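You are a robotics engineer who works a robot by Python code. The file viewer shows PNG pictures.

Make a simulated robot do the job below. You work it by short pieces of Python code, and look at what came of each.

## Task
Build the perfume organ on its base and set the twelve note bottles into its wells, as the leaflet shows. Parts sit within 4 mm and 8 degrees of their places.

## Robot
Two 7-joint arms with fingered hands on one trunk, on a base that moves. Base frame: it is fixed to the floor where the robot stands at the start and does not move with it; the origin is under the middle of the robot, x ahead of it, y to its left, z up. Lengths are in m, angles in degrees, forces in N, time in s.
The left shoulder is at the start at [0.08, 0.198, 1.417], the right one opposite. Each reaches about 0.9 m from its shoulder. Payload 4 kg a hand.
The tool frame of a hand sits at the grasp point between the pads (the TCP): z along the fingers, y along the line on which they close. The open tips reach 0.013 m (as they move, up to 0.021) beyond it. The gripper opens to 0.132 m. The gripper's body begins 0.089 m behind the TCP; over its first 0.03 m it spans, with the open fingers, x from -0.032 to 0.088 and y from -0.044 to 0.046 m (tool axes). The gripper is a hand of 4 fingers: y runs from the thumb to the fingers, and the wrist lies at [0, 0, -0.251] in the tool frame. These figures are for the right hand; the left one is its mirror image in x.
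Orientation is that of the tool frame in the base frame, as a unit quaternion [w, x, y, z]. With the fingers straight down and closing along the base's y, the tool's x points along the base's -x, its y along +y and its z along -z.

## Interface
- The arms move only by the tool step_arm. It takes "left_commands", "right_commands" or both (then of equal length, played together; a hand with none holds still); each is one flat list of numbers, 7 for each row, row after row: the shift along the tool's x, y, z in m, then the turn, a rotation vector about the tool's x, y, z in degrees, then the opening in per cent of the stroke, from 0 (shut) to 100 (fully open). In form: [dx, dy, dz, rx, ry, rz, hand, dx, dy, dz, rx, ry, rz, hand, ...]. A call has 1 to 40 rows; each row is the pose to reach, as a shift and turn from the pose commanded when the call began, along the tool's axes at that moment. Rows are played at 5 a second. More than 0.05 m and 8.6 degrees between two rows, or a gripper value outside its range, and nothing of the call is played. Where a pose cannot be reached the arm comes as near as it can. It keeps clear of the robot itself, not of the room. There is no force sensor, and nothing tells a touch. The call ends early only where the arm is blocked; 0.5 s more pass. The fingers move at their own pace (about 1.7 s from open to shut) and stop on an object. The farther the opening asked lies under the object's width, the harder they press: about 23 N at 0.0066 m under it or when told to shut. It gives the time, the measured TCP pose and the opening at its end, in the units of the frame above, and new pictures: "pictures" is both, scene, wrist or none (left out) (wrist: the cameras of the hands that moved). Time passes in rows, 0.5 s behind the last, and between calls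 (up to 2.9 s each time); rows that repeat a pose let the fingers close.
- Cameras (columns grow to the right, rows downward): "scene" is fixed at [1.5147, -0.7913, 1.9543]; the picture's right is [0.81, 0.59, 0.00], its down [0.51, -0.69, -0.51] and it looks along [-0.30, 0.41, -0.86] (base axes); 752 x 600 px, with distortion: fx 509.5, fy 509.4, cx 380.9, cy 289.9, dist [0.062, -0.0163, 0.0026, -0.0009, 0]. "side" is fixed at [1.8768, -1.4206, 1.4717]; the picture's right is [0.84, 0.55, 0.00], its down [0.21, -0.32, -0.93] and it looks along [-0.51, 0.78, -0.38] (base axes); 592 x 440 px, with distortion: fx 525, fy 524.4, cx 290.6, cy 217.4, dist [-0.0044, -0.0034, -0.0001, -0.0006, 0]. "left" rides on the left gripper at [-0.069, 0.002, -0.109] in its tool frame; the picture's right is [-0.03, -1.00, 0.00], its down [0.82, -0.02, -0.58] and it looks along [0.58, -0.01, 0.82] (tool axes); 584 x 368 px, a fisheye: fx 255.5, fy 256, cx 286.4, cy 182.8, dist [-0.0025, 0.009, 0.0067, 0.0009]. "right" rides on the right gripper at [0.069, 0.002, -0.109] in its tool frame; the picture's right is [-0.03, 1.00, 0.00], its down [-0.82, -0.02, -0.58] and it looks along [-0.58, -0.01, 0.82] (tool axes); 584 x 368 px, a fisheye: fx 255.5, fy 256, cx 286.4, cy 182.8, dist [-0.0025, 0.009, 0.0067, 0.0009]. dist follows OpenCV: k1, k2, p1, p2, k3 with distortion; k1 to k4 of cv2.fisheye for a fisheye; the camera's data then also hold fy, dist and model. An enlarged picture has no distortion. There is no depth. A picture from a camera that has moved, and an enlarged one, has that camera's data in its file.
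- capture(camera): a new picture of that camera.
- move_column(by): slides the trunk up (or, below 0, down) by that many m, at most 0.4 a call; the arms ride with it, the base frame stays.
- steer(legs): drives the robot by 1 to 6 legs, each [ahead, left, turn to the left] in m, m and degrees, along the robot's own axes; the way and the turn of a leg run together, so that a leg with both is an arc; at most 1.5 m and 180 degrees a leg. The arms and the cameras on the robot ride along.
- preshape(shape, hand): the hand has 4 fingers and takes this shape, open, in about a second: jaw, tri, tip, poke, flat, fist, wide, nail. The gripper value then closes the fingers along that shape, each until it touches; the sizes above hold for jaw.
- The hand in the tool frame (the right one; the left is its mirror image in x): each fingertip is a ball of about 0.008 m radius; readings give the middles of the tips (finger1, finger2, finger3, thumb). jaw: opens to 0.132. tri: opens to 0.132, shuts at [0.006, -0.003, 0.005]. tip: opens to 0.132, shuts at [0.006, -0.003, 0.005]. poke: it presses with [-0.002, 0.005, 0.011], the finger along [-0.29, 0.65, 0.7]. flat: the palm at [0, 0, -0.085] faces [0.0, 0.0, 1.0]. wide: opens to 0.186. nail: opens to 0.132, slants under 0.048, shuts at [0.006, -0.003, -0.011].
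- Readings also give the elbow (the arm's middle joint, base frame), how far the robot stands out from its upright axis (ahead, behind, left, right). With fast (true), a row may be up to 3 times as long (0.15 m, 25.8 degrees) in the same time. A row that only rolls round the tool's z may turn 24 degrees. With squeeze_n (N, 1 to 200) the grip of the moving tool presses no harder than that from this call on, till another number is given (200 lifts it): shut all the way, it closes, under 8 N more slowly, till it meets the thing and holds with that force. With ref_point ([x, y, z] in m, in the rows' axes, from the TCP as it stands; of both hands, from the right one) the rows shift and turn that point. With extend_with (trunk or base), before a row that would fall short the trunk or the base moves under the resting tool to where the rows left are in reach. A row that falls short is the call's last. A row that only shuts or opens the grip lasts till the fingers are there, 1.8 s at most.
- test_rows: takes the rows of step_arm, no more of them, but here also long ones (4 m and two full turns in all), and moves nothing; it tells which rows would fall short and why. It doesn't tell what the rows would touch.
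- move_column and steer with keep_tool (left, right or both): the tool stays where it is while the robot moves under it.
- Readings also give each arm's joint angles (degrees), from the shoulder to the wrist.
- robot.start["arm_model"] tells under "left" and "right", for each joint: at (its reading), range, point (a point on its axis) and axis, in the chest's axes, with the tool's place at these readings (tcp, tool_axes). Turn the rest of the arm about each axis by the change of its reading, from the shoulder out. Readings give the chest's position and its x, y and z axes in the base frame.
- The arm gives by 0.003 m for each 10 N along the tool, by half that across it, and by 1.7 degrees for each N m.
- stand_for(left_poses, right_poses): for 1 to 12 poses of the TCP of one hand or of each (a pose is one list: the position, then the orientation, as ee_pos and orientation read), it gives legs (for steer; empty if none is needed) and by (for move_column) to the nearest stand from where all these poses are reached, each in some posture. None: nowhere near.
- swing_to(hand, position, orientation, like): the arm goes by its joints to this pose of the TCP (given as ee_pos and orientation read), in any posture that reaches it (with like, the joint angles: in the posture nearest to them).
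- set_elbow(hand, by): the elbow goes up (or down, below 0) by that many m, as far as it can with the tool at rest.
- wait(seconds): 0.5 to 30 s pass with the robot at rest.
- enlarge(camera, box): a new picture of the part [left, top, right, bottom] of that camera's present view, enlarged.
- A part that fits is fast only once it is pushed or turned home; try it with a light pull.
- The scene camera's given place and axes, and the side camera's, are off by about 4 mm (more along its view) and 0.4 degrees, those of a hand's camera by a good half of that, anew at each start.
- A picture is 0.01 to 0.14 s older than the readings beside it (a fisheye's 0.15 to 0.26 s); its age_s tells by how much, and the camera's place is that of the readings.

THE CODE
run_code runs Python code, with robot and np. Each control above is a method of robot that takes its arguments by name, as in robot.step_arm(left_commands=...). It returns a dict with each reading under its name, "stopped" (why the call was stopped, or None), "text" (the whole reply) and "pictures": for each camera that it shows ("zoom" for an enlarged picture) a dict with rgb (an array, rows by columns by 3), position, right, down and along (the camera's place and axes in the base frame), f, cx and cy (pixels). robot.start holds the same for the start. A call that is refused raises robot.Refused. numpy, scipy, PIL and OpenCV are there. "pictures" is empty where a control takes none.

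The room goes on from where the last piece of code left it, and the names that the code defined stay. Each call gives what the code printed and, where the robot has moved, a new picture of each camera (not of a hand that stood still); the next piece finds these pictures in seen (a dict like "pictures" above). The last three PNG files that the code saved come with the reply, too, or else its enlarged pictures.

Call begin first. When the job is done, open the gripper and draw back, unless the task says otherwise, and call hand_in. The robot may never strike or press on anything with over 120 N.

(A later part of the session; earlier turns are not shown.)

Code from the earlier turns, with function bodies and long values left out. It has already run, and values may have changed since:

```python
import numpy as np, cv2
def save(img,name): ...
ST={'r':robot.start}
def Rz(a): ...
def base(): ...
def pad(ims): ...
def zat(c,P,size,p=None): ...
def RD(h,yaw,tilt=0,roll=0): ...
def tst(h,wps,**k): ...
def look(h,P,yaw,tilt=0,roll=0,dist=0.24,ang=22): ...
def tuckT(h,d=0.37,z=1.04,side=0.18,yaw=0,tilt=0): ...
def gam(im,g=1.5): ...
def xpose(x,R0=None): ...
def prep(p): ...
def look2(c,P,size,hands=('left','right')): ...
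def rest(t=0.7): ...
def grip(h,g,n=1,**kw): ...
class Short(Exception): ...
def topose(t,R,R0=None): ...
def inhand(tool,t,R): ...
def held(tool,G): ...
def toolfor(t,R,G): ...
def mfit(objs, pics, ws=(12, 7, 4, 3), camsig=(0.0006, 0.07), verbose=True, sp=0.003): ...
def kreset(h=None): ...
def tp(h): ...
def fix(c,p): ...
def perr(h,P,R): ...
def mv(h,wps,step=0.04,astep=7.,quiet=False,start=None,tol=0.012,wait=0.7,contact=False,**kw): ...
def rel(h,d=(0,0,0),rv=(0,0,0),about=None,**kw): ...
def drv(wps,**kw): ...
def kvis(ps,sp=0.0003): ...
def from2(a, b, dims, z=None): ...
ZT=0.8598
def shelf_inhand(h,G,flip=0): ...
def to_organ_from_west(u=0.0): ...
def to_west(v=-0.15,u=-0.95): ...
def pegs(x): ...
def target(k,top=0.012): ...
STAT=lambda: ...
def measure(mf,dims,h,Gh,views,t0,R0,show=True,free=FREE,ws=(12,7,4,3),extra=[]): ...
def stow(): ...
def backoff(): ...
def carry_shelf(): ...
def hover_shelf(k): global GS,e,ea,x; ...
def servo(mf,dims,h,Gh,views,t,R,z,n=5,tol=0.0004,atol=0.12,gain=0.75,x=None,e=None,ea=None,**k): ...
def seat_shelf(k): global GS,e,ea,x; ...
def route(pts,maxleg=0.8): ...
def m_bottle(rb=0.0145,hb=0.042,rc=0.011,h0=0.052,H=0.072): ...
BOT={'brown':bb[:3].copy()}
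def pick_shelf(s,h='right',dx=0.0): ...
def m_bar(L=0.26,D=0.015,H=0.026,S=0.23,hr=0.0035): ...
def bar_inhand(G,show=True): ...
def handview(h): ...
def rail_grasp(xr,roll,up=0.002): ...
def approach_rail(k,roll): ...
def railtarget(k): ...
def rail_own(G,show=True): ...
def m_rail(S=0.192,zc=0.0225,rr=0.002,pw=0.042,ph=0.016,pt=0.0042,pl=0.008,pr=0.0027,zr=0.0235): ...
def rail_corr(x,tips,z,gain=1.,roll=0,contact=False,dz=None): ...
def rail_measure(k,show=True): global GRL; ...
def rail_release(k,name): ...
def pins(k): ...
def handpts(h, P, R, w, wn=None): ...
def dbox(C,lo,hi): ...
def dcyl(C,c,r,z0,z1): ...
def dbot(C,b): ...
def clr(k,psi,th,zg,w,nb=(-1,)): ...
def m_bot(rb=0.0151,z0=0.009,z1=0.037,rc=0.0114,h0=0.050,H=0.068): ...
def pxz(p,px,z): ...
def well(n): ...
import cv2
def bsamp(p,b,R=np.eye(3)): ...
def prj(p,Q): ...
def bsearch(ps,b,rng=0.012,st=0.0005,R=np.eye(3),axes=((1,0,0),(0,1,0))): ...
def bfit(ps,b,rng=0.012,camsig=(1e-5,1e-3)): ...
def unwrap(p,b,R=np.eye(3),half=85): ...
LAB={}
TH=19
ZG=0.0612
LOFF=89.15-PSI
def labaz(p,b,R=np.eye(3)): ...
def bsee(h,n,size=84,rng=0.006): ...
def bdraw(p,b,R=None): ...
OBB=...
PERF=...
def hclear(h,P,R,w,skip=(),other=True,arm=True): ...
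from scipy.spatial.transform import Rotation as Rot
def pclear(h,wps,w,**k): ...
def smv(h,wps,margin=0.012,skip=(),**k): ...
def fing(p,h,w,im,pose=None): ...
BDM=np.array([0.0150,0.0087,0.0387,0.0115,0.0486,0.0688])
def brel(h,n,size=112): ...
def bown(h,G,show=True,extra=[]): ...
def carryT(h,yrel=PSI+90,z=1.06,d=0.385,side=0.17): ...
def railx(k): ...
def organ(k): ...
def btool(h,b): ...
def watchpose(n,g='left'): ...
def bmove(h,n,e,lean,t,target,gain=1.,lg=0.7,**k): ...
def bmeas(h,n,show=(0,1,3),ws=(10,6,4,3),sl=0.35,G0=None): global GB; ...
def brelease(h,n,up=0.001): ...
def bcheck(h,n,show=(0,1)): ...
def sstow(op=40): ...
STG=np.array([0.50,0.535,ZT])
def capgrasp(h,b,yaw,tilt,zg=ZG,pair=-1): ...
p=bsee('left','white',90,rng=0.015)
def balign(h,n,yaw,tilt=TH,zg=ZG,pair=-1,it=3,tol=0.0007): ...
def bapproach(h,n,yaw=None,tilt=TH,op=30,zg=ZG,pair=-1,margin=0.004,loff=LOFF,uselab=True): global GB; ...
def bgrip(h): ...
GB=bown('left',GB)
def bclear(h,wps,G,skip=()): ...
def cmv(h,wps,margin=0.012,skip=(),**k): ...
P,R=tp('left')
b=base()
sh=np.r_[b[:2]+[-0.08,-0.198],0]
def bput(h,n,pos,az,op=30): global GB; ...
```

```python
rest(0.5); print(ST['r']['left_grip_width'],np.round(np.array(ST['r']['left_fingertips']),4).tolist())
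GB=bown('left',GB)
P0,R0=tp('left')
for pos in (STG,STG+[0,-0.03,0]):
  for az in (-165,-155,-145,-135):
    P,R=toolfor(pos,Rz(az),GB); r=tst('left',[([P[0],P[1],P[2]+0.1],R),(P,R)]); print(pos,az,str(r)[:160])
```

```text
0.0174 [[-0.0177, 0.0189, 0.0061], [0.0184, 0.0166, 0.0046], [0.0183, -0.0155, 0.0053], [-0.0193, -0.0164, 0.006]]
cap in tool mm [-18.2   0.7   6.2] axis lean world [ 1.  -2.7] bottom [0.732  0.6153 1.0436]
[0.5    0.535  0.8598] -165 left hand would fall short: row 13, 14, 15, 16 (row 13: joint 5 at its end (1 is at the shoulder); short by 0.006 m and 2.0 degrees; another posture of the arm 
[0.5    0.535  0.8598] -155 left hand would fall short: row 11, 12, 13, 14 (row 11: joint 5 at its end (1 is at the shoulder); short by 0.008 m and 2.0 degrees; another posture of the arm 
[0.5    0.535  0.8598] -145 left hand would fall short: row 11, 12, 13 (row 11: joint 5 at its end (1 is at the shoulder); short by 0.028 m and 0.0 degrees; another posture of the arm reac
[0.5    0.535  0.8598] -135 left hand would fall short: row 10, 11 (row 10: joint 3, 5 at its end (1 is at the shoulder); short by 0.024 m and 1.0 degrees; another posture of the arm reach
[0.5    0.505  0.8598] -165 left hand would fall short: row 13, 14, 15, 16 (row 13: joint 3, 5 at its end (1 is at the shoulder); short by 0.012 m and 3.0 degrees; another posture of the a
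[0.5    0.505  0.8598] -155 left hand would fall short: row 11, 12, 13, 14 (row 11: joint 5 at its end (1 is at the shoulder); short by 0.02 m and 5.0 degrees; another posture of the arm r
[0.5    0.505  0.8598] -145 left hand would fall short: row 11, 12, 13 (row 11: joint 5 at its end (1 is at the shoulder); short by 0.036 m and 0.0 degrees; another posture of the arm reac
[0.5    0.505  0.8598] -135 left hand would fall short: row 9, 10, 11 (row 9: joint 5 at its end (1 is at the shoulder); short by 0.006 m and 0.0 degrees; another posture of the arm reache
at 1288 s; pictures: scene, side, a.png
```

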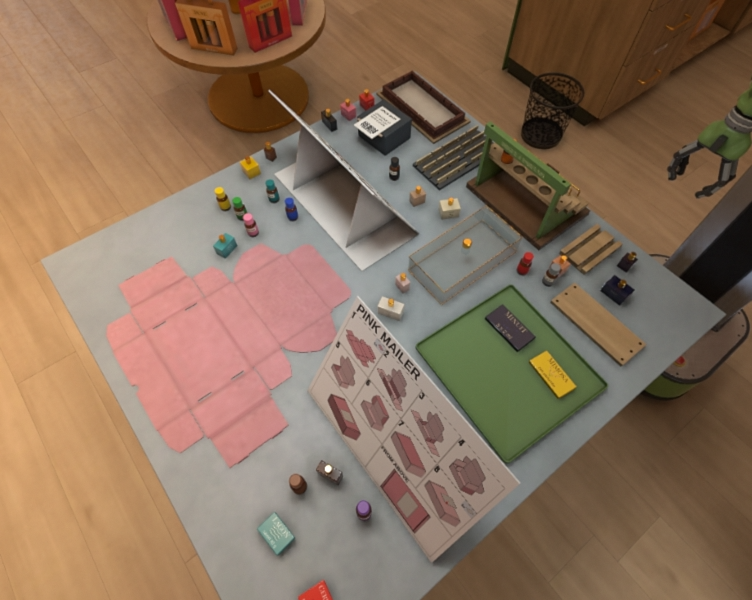

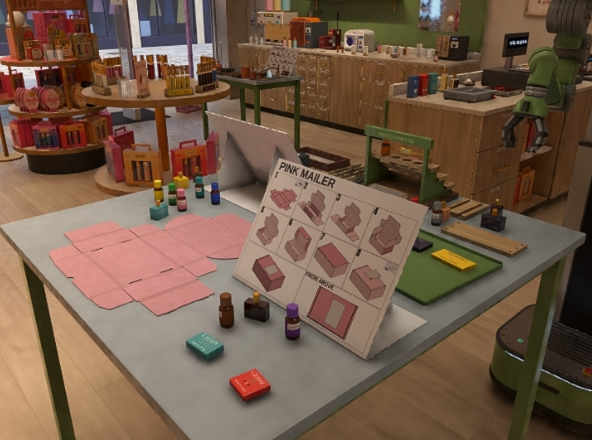

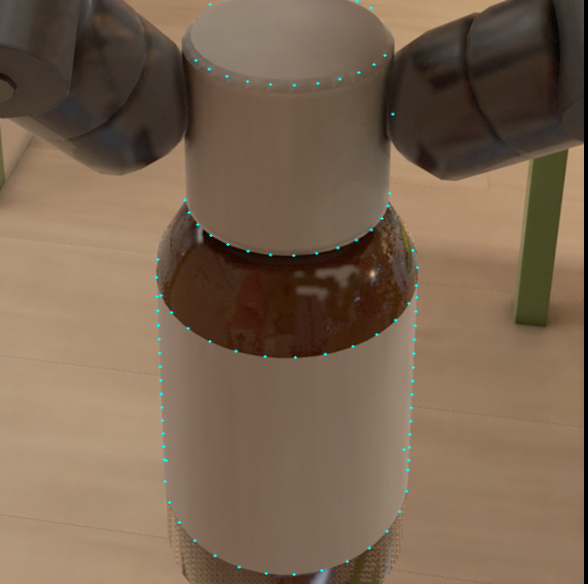

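```python
def column(by):
    r=robot.move_column(by=by); rest(0.8); kreset()
column(-0.12); print(tp('left')[0],tp('right')[0])
for az in (-165,-155,-145):
    P,R=toolfor(STG,Rz(az),GB); r=tst('left',[([P[0],P[1],P[2]+0.06],R),(P,R)]); print(az,str(r)[:160])
```

```text
[0.7337 0.5996 0.9991] [0.3343 0.6762 0.9323]
-165 every row is in reach
-155 every row is in reach
-145 every row is in reach
at 1291 s; pictures: scene, right, left, side
```

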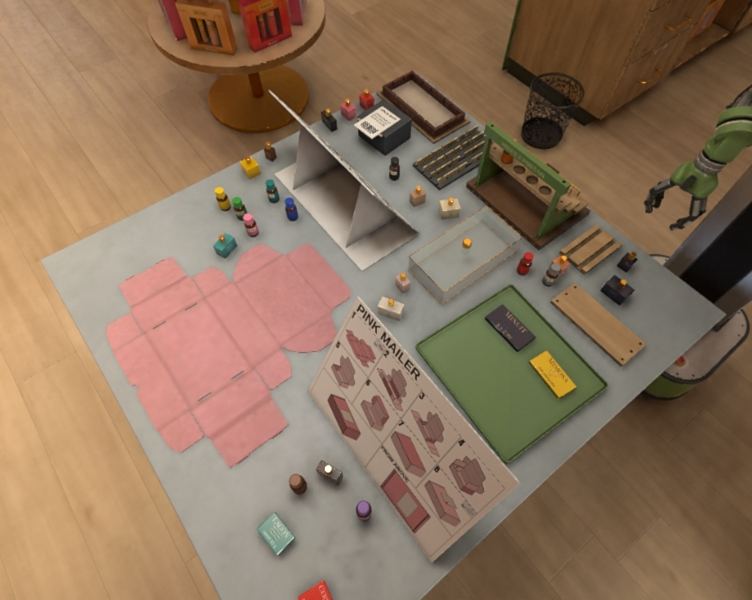

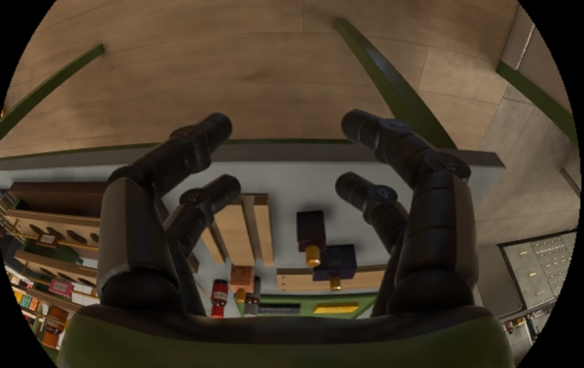

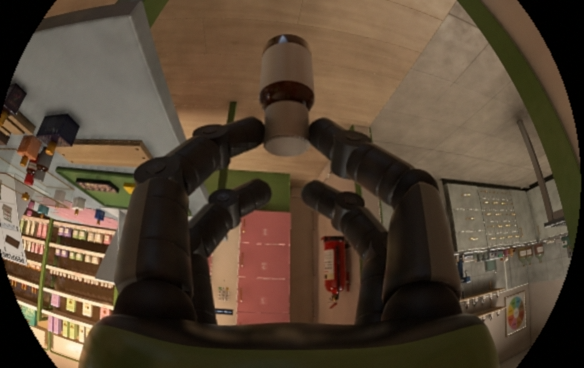

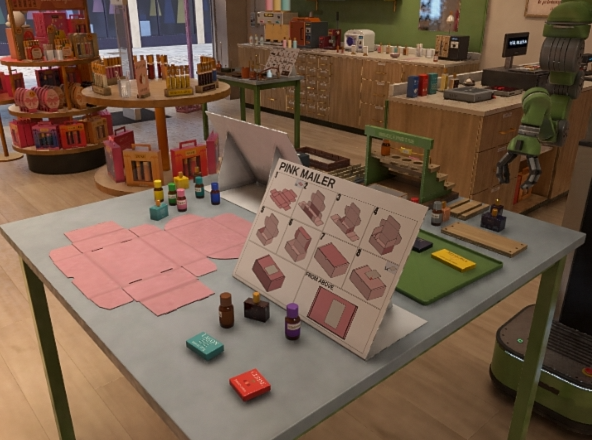

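```python
p=bput('left','white',STG,-170)
save(pad([bdraw(p,BOT['white']),gam(zat('side',STG+[0,0,0.04],60)['rgb'])]),'a.png')
```

```text
cap in tool mm [-18.2   0.7   6.2] axis lean world [ 0.9 -2.6] bottom [0.7309 0.6143 0.9229]
((0.0949, 'perf0'), (0.0946, 'perf0'))
cap in tool mm [-18.4   0.7   6.6] axis lean world [-2.1 -0.2] bottom [0.5019 0.5374 0.8855]
cap in tool mm [-18.4   0.7   6.8] axis lean world [-0.5 -0.3] bottom [0.5009 0.5349 0.8621]
cap in tool mm [-17.6   0.6   5.2] axis lean world [ 0.1 -0.2] bottom [0.5021 0.535  0.8617]
slip mm 1.6
white at [0.5014 0.5333 0.8598] moved mm [ 0.9 -1.3] score 0.40
at 1305 s; pictures: scene, left, side, a.png
```

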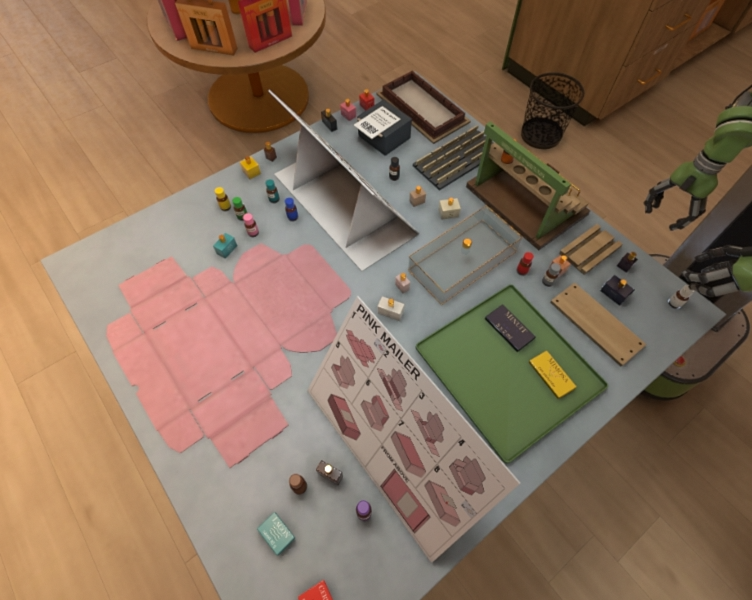

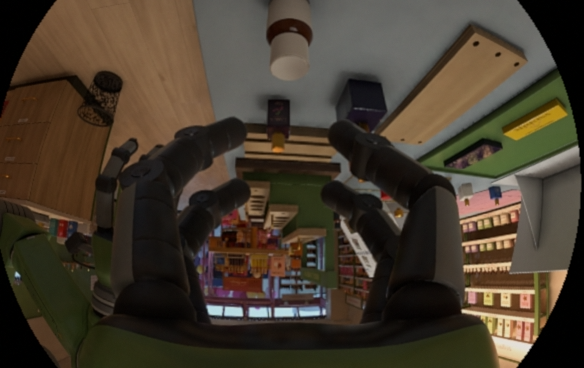

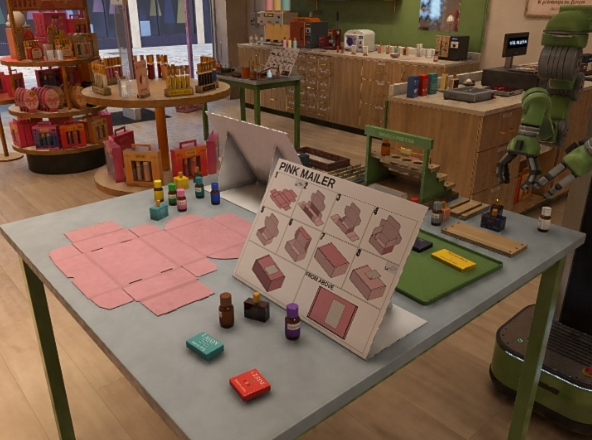

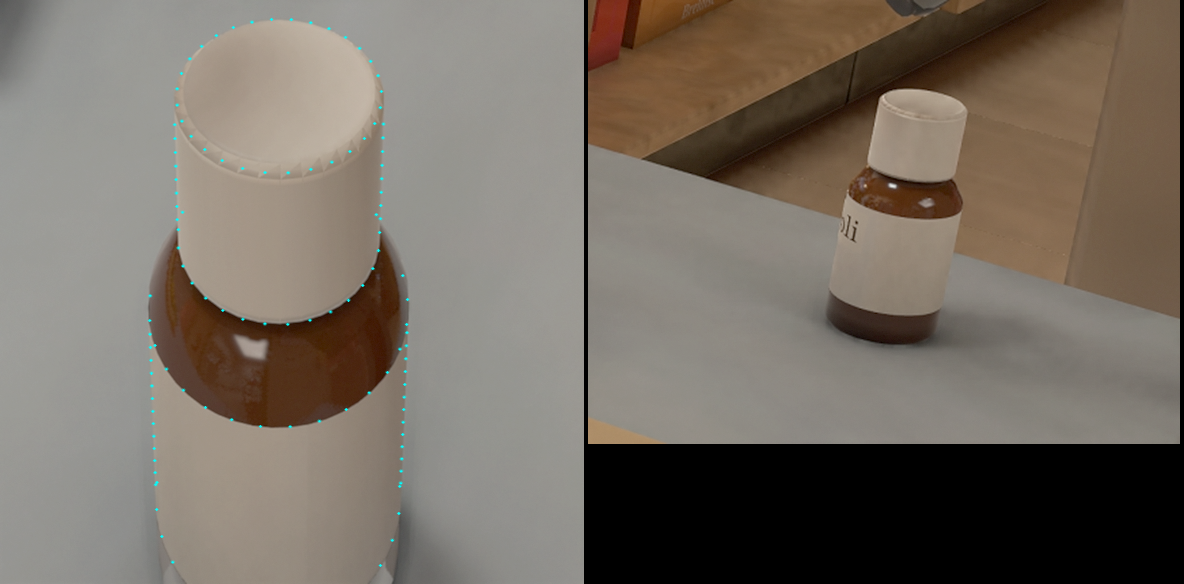

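```python
P,R=tp('left'); smv('left',[(P+[0.1,0.02,0.03],R,40)])
column(0.12)
smv('left',[tuckT('left',d=0.34,z=1.06,side=0.19,tilt=12)])
P,R=capgrasp('right',BOT['white'],-170-LOFF,TH); print(smv('right',[(P+[-0.03,0.02,0.12],R,30),(P+[0,0,0.06],R)],skip=('white',)))
def textaz(p,b,R=np.eye(3)):
    im,A,Z,raw=unwrap(p,b,R,half=72); g=raw.mean(2); m=(Z>0.026)&(Z<0.0335); s=(Z>0.017)&(Z<0.022)
    d=(np.median(g[(Z>0.0342)&(Z<0.0352)],0)-g[m].min(0))/np.median(g[(Z>0.0342)&(Z<0.0352)],0); on=A[d>0.2]
    return (on.min(),on.max()) if len(on) else None,im
p=bsee('right','white',rng=0.008); r,im=textaz(p,BOT['white']); print(r)
save(pad([bdraw(p,BOT['white']),im]),'a.png')
```

```text
(0.0846, 'perf0')
white at [0.5003 0.5338 0.8598] moved mm [-1.1  0.5] score 0.51
(np.float64(148.95499101641775), np.float64(238.70499101641775))
at 1318 s; pictures: scene, right, left, side, a.png
```

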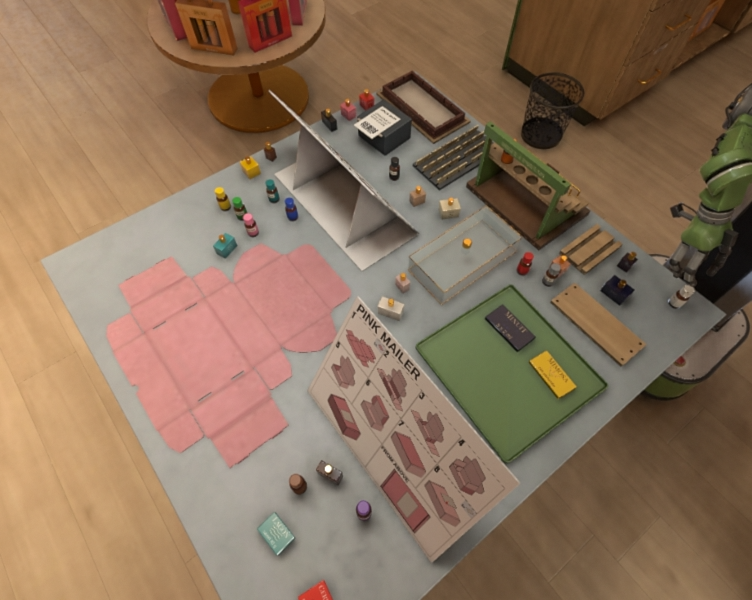

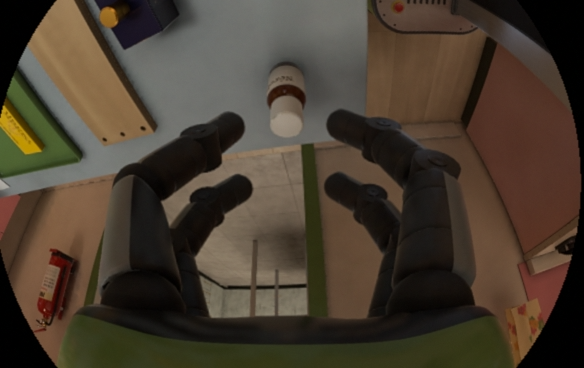

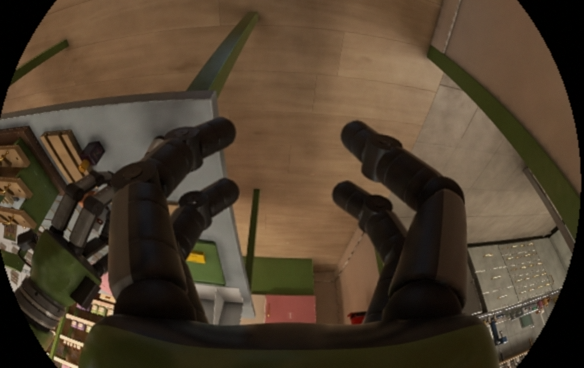

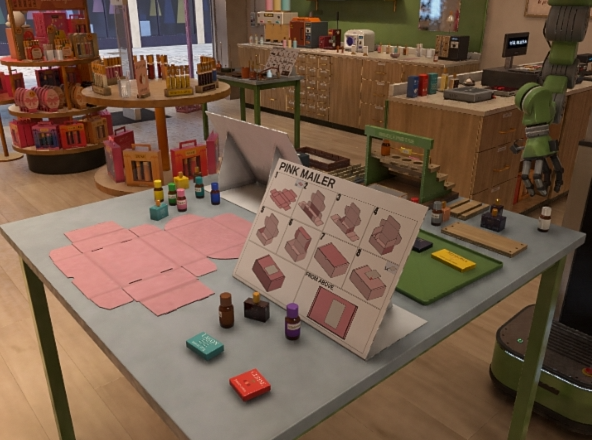

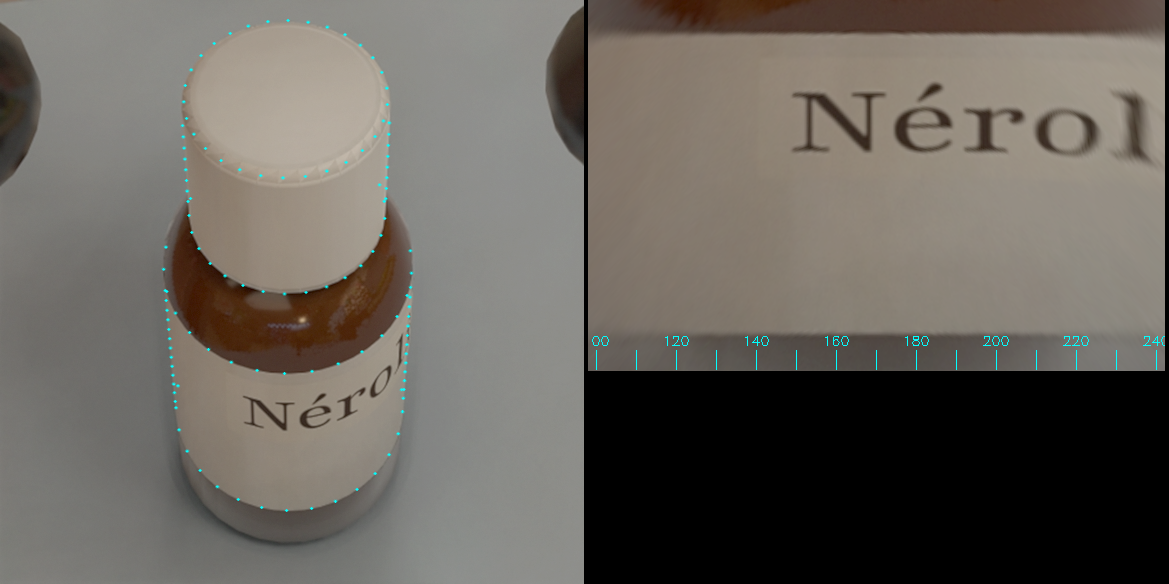

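```python
LAB['white']=-160.3
b=bapproach('right','white',uselab=False)
```

```text
white at [0.5006 0.5341 0.8598] moved mm [0.3 0.4] score 0.47
label -160.4 (4), was -160.3
(0.0596, 'perf0')
(0.0421, 'table')
b [0.4995 0.5332 0.86  ] 0.48 grasp err mm (tool) [-0.6  0.4 -0.7]
at 1323 s; pictures: scene, right, side, a.png
```

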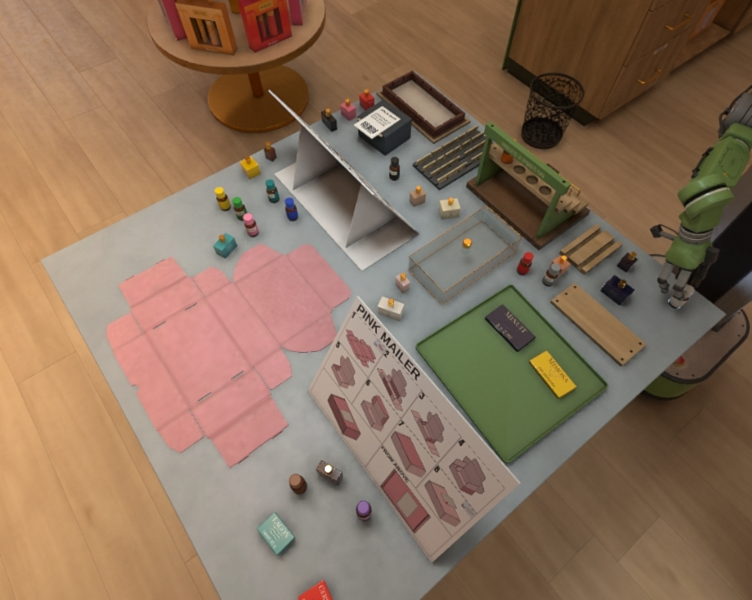

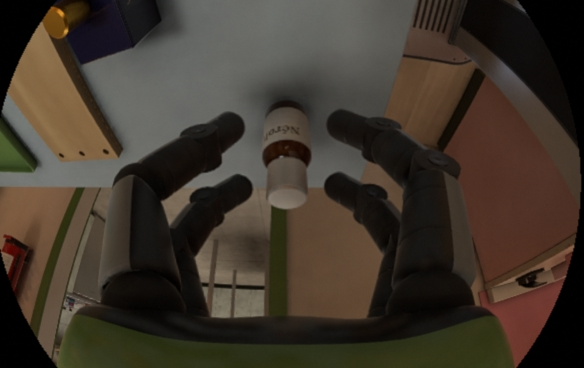

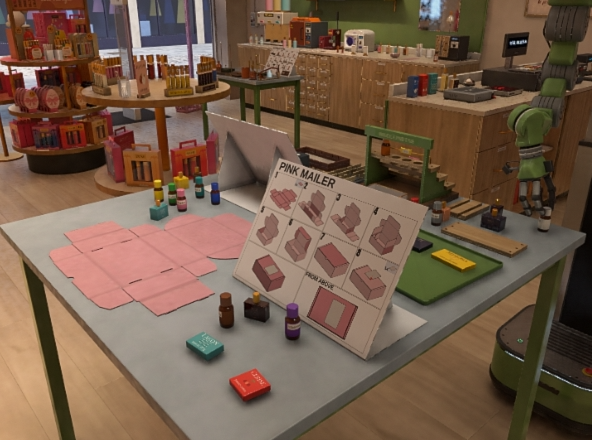

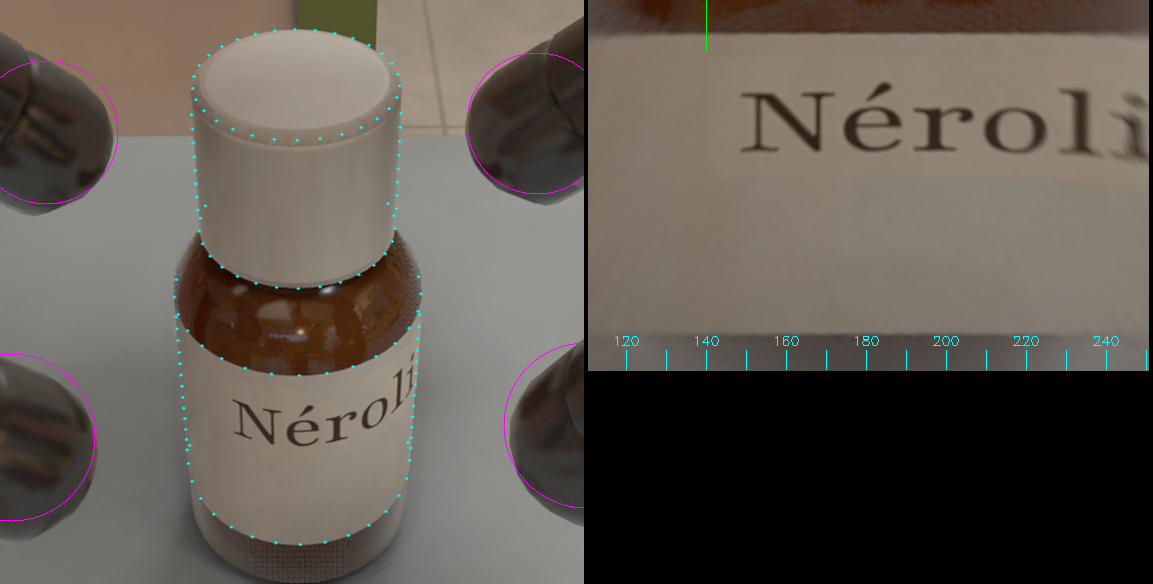

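```python
def bown(h,G,show=True,extra=[],sl=0.7):
    t,R=held(tp(h),G); p=look2(h,t+R@[0,0,0.039],118,hands=(h,))
    xs,q=mfit([(m_bot,np.r_[topose(t,R),BDM],[.002,.002,.002,sl,sl,1e-3])],[p],camsig=(1e-5,1e-3),ws=(12,8,5,3),verbose=False)
    t1,R1=xpose(xs[0]); Gn=inhand(p['tool'],t1,R1)
    print('cap in tool mm',np.round((Gn[0]+Gn[1]@[0,0,ZG])*1000,1),'lean',np.round(np.degrees(R1[:2,2]),1),'bottom',t1)
    if show: save(pad([bdraw(p,t1,R1)]+extra),'a.png')
    return Gn
def blift(h,n,up=0.1):
    global GB
    bgrip(h); rel(h,[0,0,0.015],step=0.005,quiet=True); GB=bown(h,GB,show=False); BOT.pop(n)
    c=GB[0]+GB[1]@[0,0,ZG]
    if abs(c[2]-0.005)>0.003 or abs(abs(c[0])-0.018)>0.003: raise Short('odd grasp')
    P,R=tp(h); mv(h,[(P+[0,0,up-0.015],R)],step=0.02,quiet=True)
def bhover(n,h='right',drive=True):
    global GB
    g='left' if h=='right' else 'right'; wl=well(n); s=1 if h=='right' else -1
    if drive: route([(wl[0]+0.15*s,max(wl[1]+0.55,1.0),-90)])
    P,R=watchpose(n,g); P0,R0=tp(g); smv(g,[(P+[0.1*s,0.05,0],R0,30),(P,R)])
    GB=bown(h,GB,show=False)
    Ph,Rh=btool(h,wl+[0,0.03,0.042]); P,R=tp(h)
    print(cmv(h,[(P*[1,1,0]+[0,0,max(Ph[2],P[2]-0.02)],R),(Ph+[0,0.01,0.003],Rh),(Ph,Rh)],step=0.025,margin=0.008))
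    return bmeas(h,n,ws=(14,8,5,3))
n='white'; h='right'
blift(h,n); print(cmv(h,[carryT(h)],step=0.03))
e,lean,t=bhover(n)
```

```text
0.0164 [ 0.0167  0.0184 -0.0177 -0.0173]
cap in tool mm [-17.4  -0.    6.2] lean [ 0.1 -0.5] bottom [0.4996 0.5346 0.8749]
((0.0617, 'perf1'), (0.1081, 'perf1'))
base [  0.1888   0.9948 -88.75  ]
cap in tool mm [-17.3   0.3   5.7] lean [-0.7  0.4] bottom [0.0175 0.5923 0.9999]
Traceback (most recent call last):
  File "code152", line 25, in <module>
    e,lean,t=bhover(n)
             ~~~~~~^^^
  File "code152", line 21, in bhover
    print(cmv(h,[(P*[1,1,0]+[0,0,max(Ph[2],P[2]-0.02)],R),(Ph+[0,0.01,0.003],Rh),(Ph,Rh)],step=0.025,margin=0.008))
          ~~~^^^^^^^^^^^^^^^^^^^^^^^^^^^^^^^^^^^^^^^^^^^^^^^^^^^^^^^^^^^^^^^^^^^^^^^^^^^^^^^^^^^^^^^^^^^^^^^^^^^^^
  File "code145", line 16, in cmv
    if c[0]<margin: raise Short('bottle too close: %s'%(c,))
                    ^^^^^^^^^^^^^^^^^^^^^^^^^^^^^^^^^^^^^^^^
Short: bottle too close: (0.0059, 'plate2')
at 1354 s; pictures: scene, right, left, side, 3368_zoom.png, 3386_zoom.png
```

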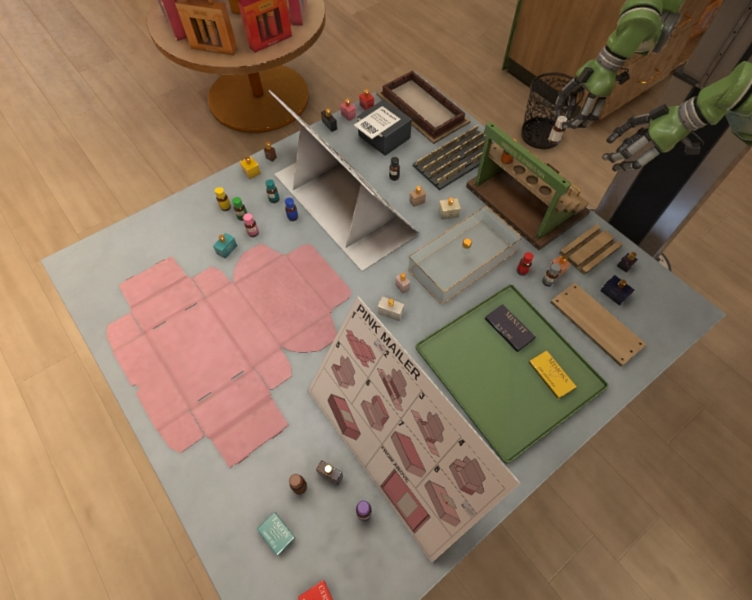

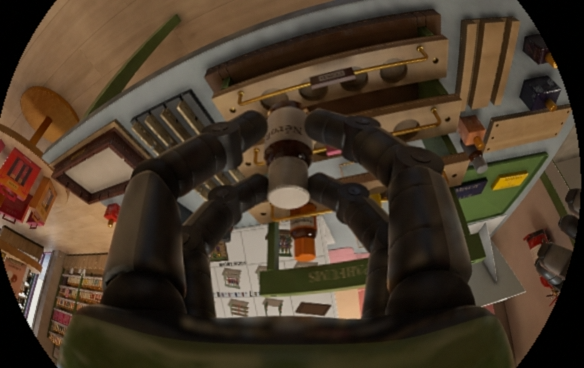

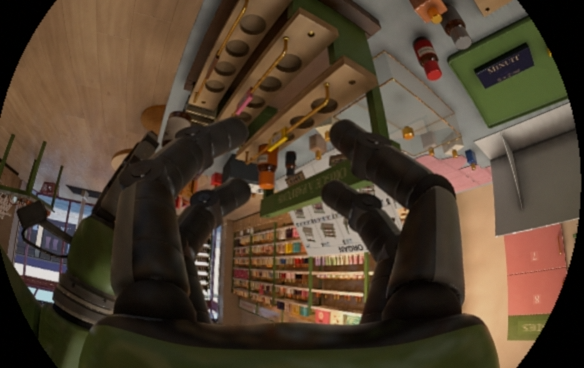

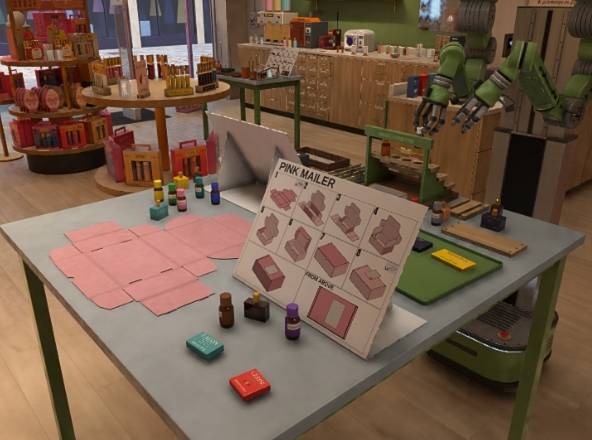

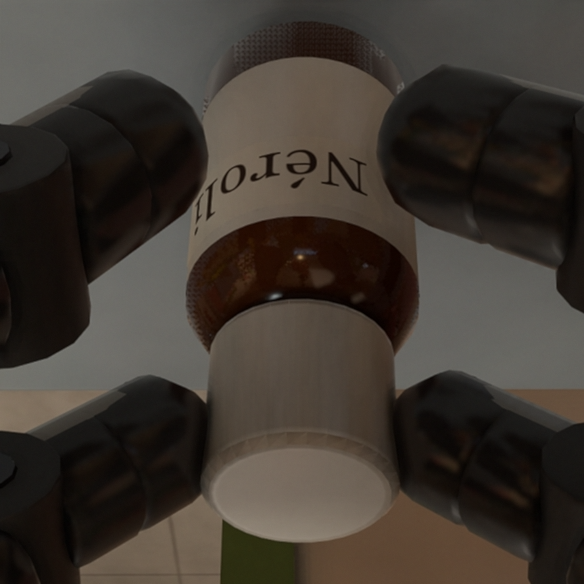

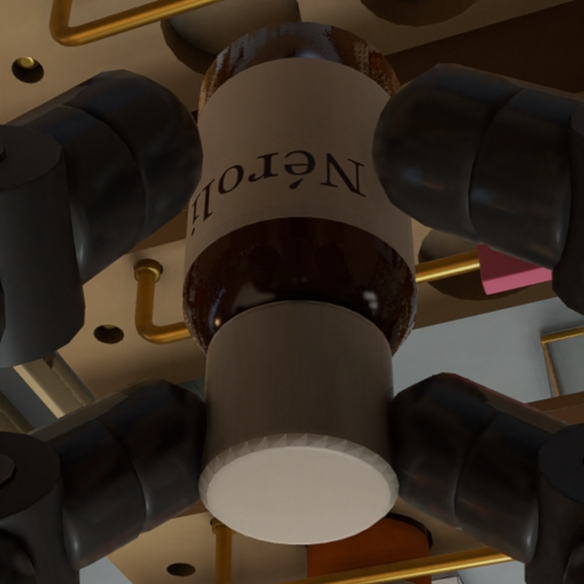

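```python
def bhover2(n,h='right'):
    wl=well(n); Ph,Rh=btool(h,wl+[0,0.03,0.043]); P,R=tp(h)
    print(cmv(h,[(P*[1,1,0]+[0,0,max(Ph[2],P[2]-0.02)],R),(Ph+[0,0.01,0.003],Rh),(Ph,Rh)],step=0.025,margin=0.004))
    return bmeas(h,n,ws=(14,8,5,3),show=None)
def bhover(n,h='right',drive=True):
    global GB
    g='left' if h=='right' else 'right'; wl=well(n); s=1 if h=='right' else -1
    if drive: route([(wl[0]+0.15*s,max(wl[1]+0.55,1.0),-90)])
    P,R=watchpose(n,g); P0,R0=tp(g); smv(g,[(P+[0.1*s,0.05,0],R0,30),(P,R)])
    GB=bown(h,GB,show=False); return bhover2(n,h)
def bdown(h,n,e,lean,t):
    if np.linalg.norm(e-[0,0.03,0.043])>0.007 or np.abs(lean).max()>2: raise Short('hover off')
    bmove(h,n,e,lean,t,[0,0.0008,0.039],step=0.008); e,lean,t=bmeas(h,n,show=None)
    if np.linalg.norm(e[:2]-[0,0.0008])>0.0025: bmove(h,n,e,lean,t,[0,0.0008,0.038]); e,lean,t=bmeas(h,n,show=None)
    bmove(h,n,e,lean,t,[0,0.0004,0.014],gain=0.8,lg=0.5,step=0.006); e,lean,t=bmeas(h,n,show=None)
    bmove(h,n,e,lean,t,[0,0,0.003],gain=0.7,lg=0.3); e,lean,t=bmeas(h,n,show=None)
    for i in range(4):
        if np.linalg.norm(e[:2])<0.00065 and e[2]<0.0042: break
        bmove(h,n,e,lean,t,[0,0,0.002],gain=0.55,lg=0); e,lean,t=bmeas(h,n,show=None)
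    z0=(GB[0]+GB[1]@[0,0,ZG])[2]
    bmove(h,n,e,lean,t,[0,0,-0.0033],gain=0.3,lg=0,step=0.002,contact=True); e,lean,t=bmeas(h,n)
    print('slip in pinch mm %.1f'%(1000*(z0-(GB[0]+GB[1]@[0,0,ZG])[2])),'hand clearance',hclear(h,*tp(h),0.019))
    return e,lean,t
e,lean,t=bhover2(n); e,lean,t=bdown(h,n,e,lean,t)
```

```text
((0.0068, 'plate2'), (0.0365, 'bar'))
white bottom-well mm [-0.6 29.  44.1] lean [-0.1  0.1] cap in tool [-17.3  -0.2   6.1]
white bottom-well mm [ 1.6  2.1 38.4] lean [ 0.  -0.2] cap in tool [-17.3   0.    6. ]
white bottom-well mm [ 0.1 -0.  12.6] lean [-0.3  0.2] cap in tool [-17.3   0.1   6.2]
white bottom-well mm [0.6 0.1 4. ] lean [0.1 0.1] cap in tool [-17.1  -0.1   5.4]
white bottom-well mm [-0.9 -0.4 -5.1] lean [0.1 0.2] cap in tool [-17.4  -0.9   7.5]
slip in pinch mm -2.1 hand clearance (0.0024, 'bar')
at 1365 s; pictures: scene, right, side, a.png
```

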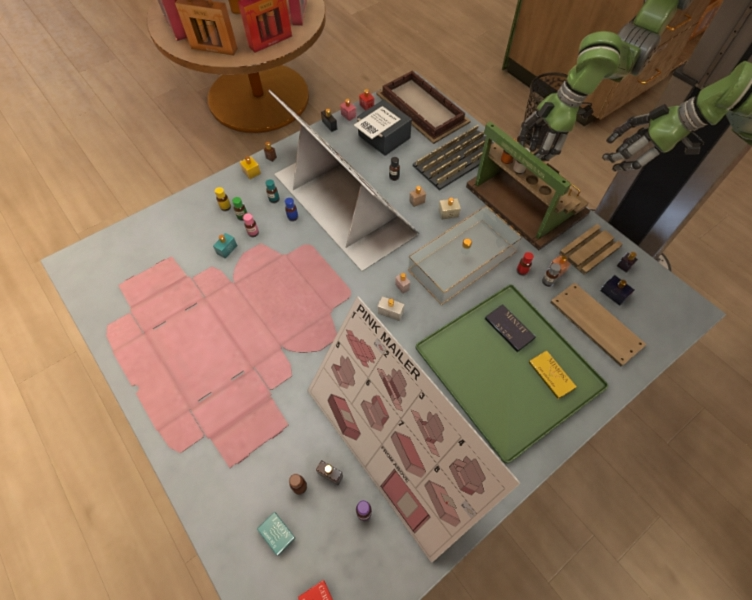

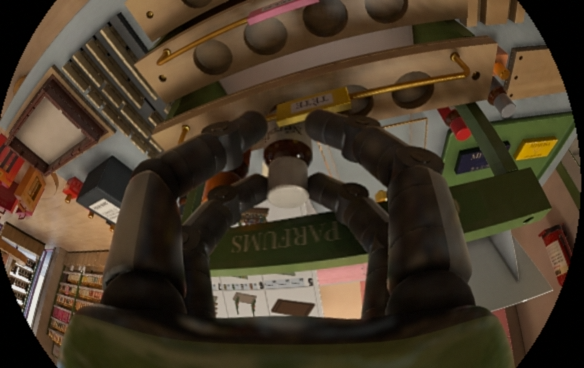

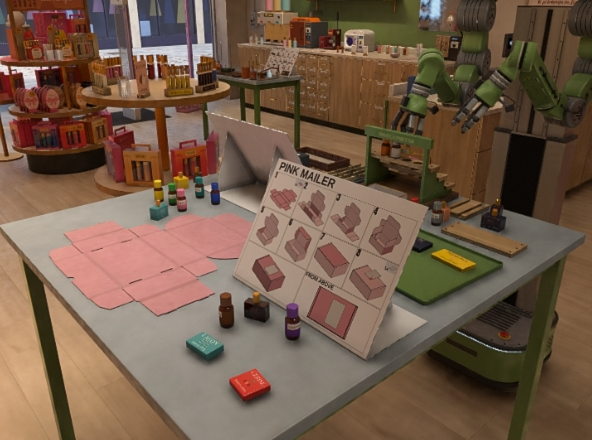

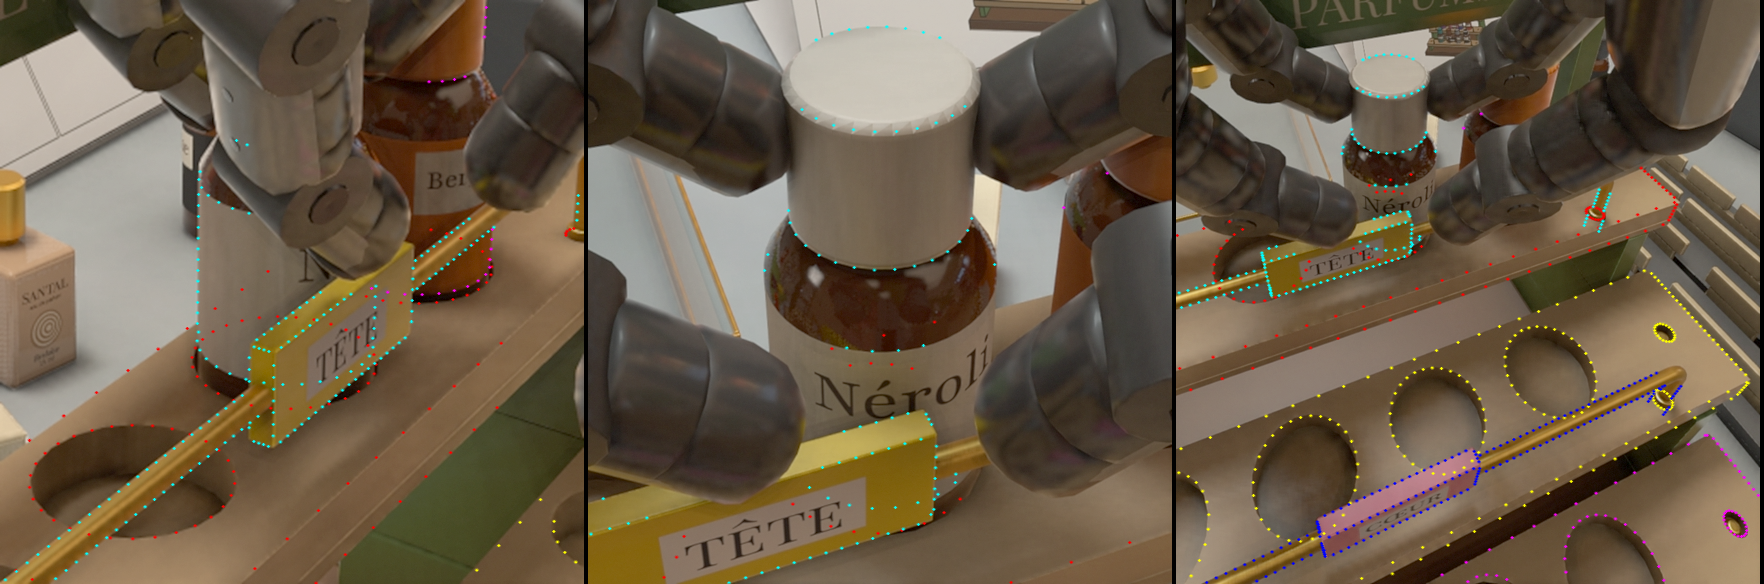

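```python
rel(h,[0.0002,0.0002,-0.0028],step=0.0015,quiet=True,contact=True)
brelease(h,n,up=0.0); bcheck(h,n)
```

```text
opening 0.0285
white bottom-well mm [-0.1  1.1 -7.5] lean [-0.4 -0.1] label 3.0 (92)
at 1374 s; pictures: scene, right, side, a.png
```

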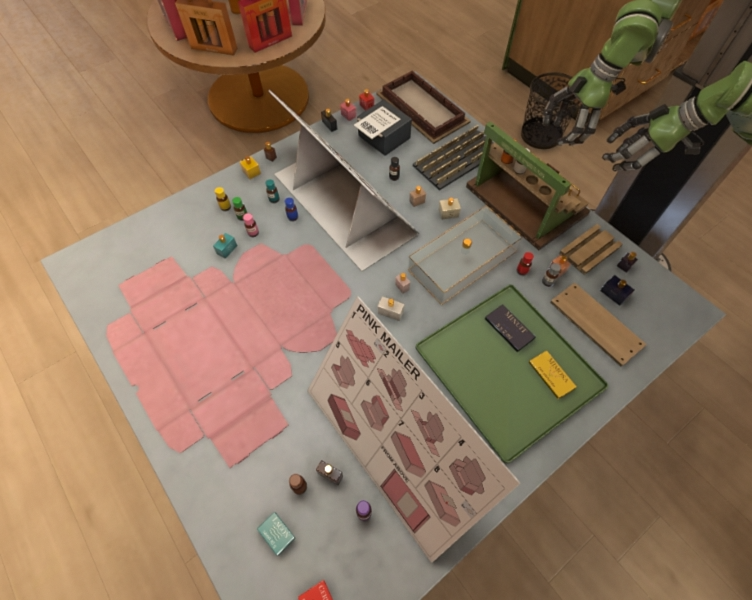

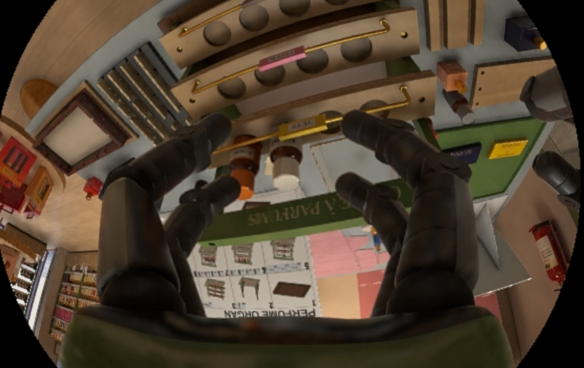

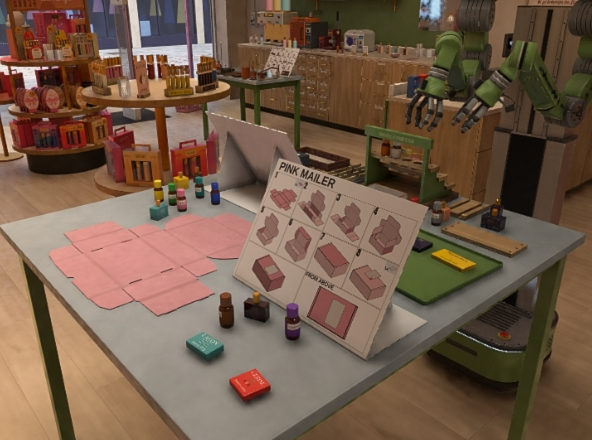

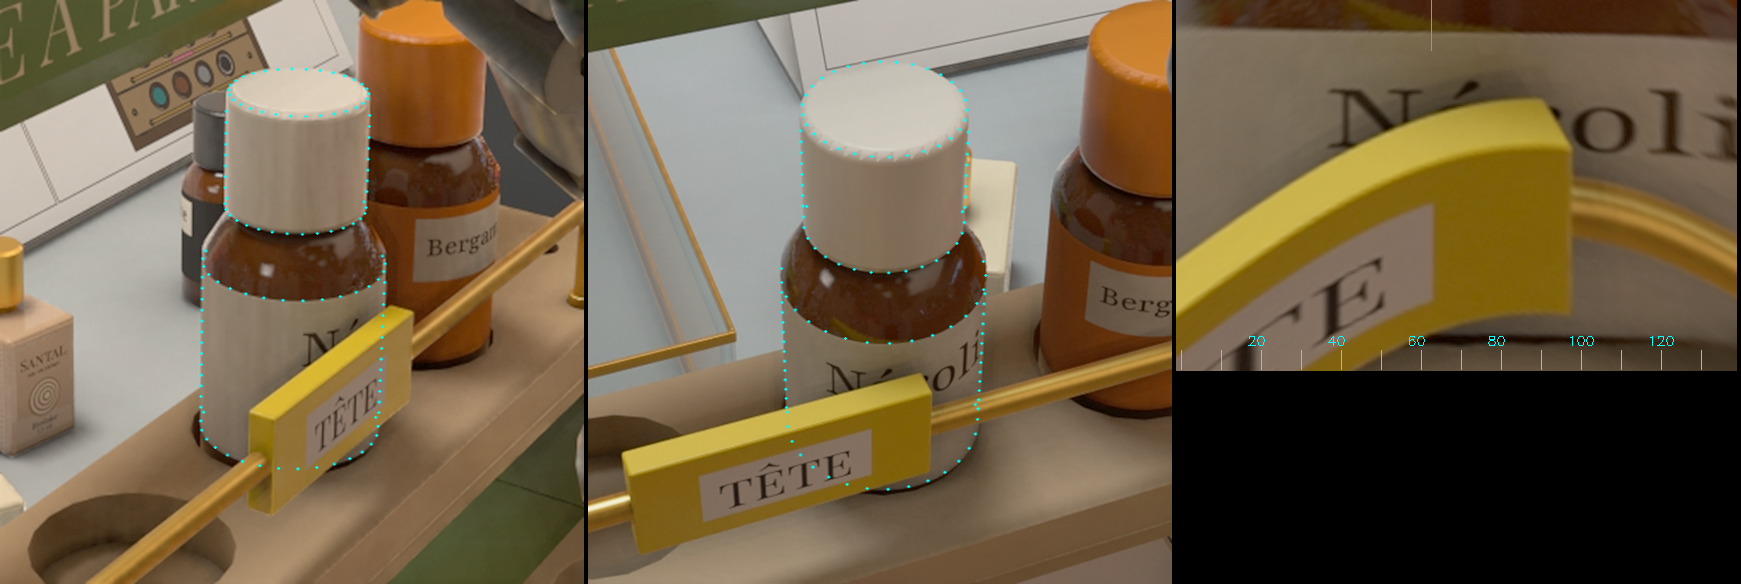

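```python
def leave():
    P,R=tp('left'); smv('left',[(P+[0.08,0.05,0],R)])
    sstow()
def gowest(v,u=-0.97):
    route([(base()[0]-0.05,1.08,-90),(-0.98,1.08,-90)]); route([(-0.98,v,0)])
    if abs(u+0.98)>0.015: route([(u,v,0)])
leave(); gowest(-0.04,-0.95)
P,R=look('right',np.array([-0.38,-0.11,0.89]),0,tilt=25,dist=0.3,ang=10); print(smv('right',[(P,R,60)]))
ims=[]
for n_ in ('yellow','green','pink','teal','blue'):
    p=bsee('right',n_,60,rng=0.012); a,sc,im=labaz(p,BOT[n_]); print('  label %.1f (%.0f)'%(a,sc)); ims.append(cv2.resize(im,None,fx=0.6,fy=0.6))
save(pad(ims),'a.png')
```

```text
base [ -0.9803   1.0776 -90.65  ]
base [-0.9886 -0.0321 -0.25  ]
base [-0.9491 -0.0385 -0.35  ]
(0.018, 'leaf3')
yellow at [-0.4485 -0.1645  0.8598] moved mm [-0.8  0.3] score 0.58
  label -177.4 (151)
green at [-0.3911 -0.1456  0.8598] moved mm [-0.7  0.2] score 0.57
  label -108.3 (6)
pink at [-0.3254 -0.1523  0.8598] moved mm [-0.7  0.2] score 0.50
  label -136.8 (15)
teal at [-0.39   -0.0452  0.8598] moved mm [-0.8  0.3] score 0.59
  label -68.1 (176)
blue at [-0.305  -0.0403  0.8598] moved mm [-0.7  0.2] score 0.60
  label -169.8 (132)
at 1410 s; pictures: scene, right, left, side, a.png
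```

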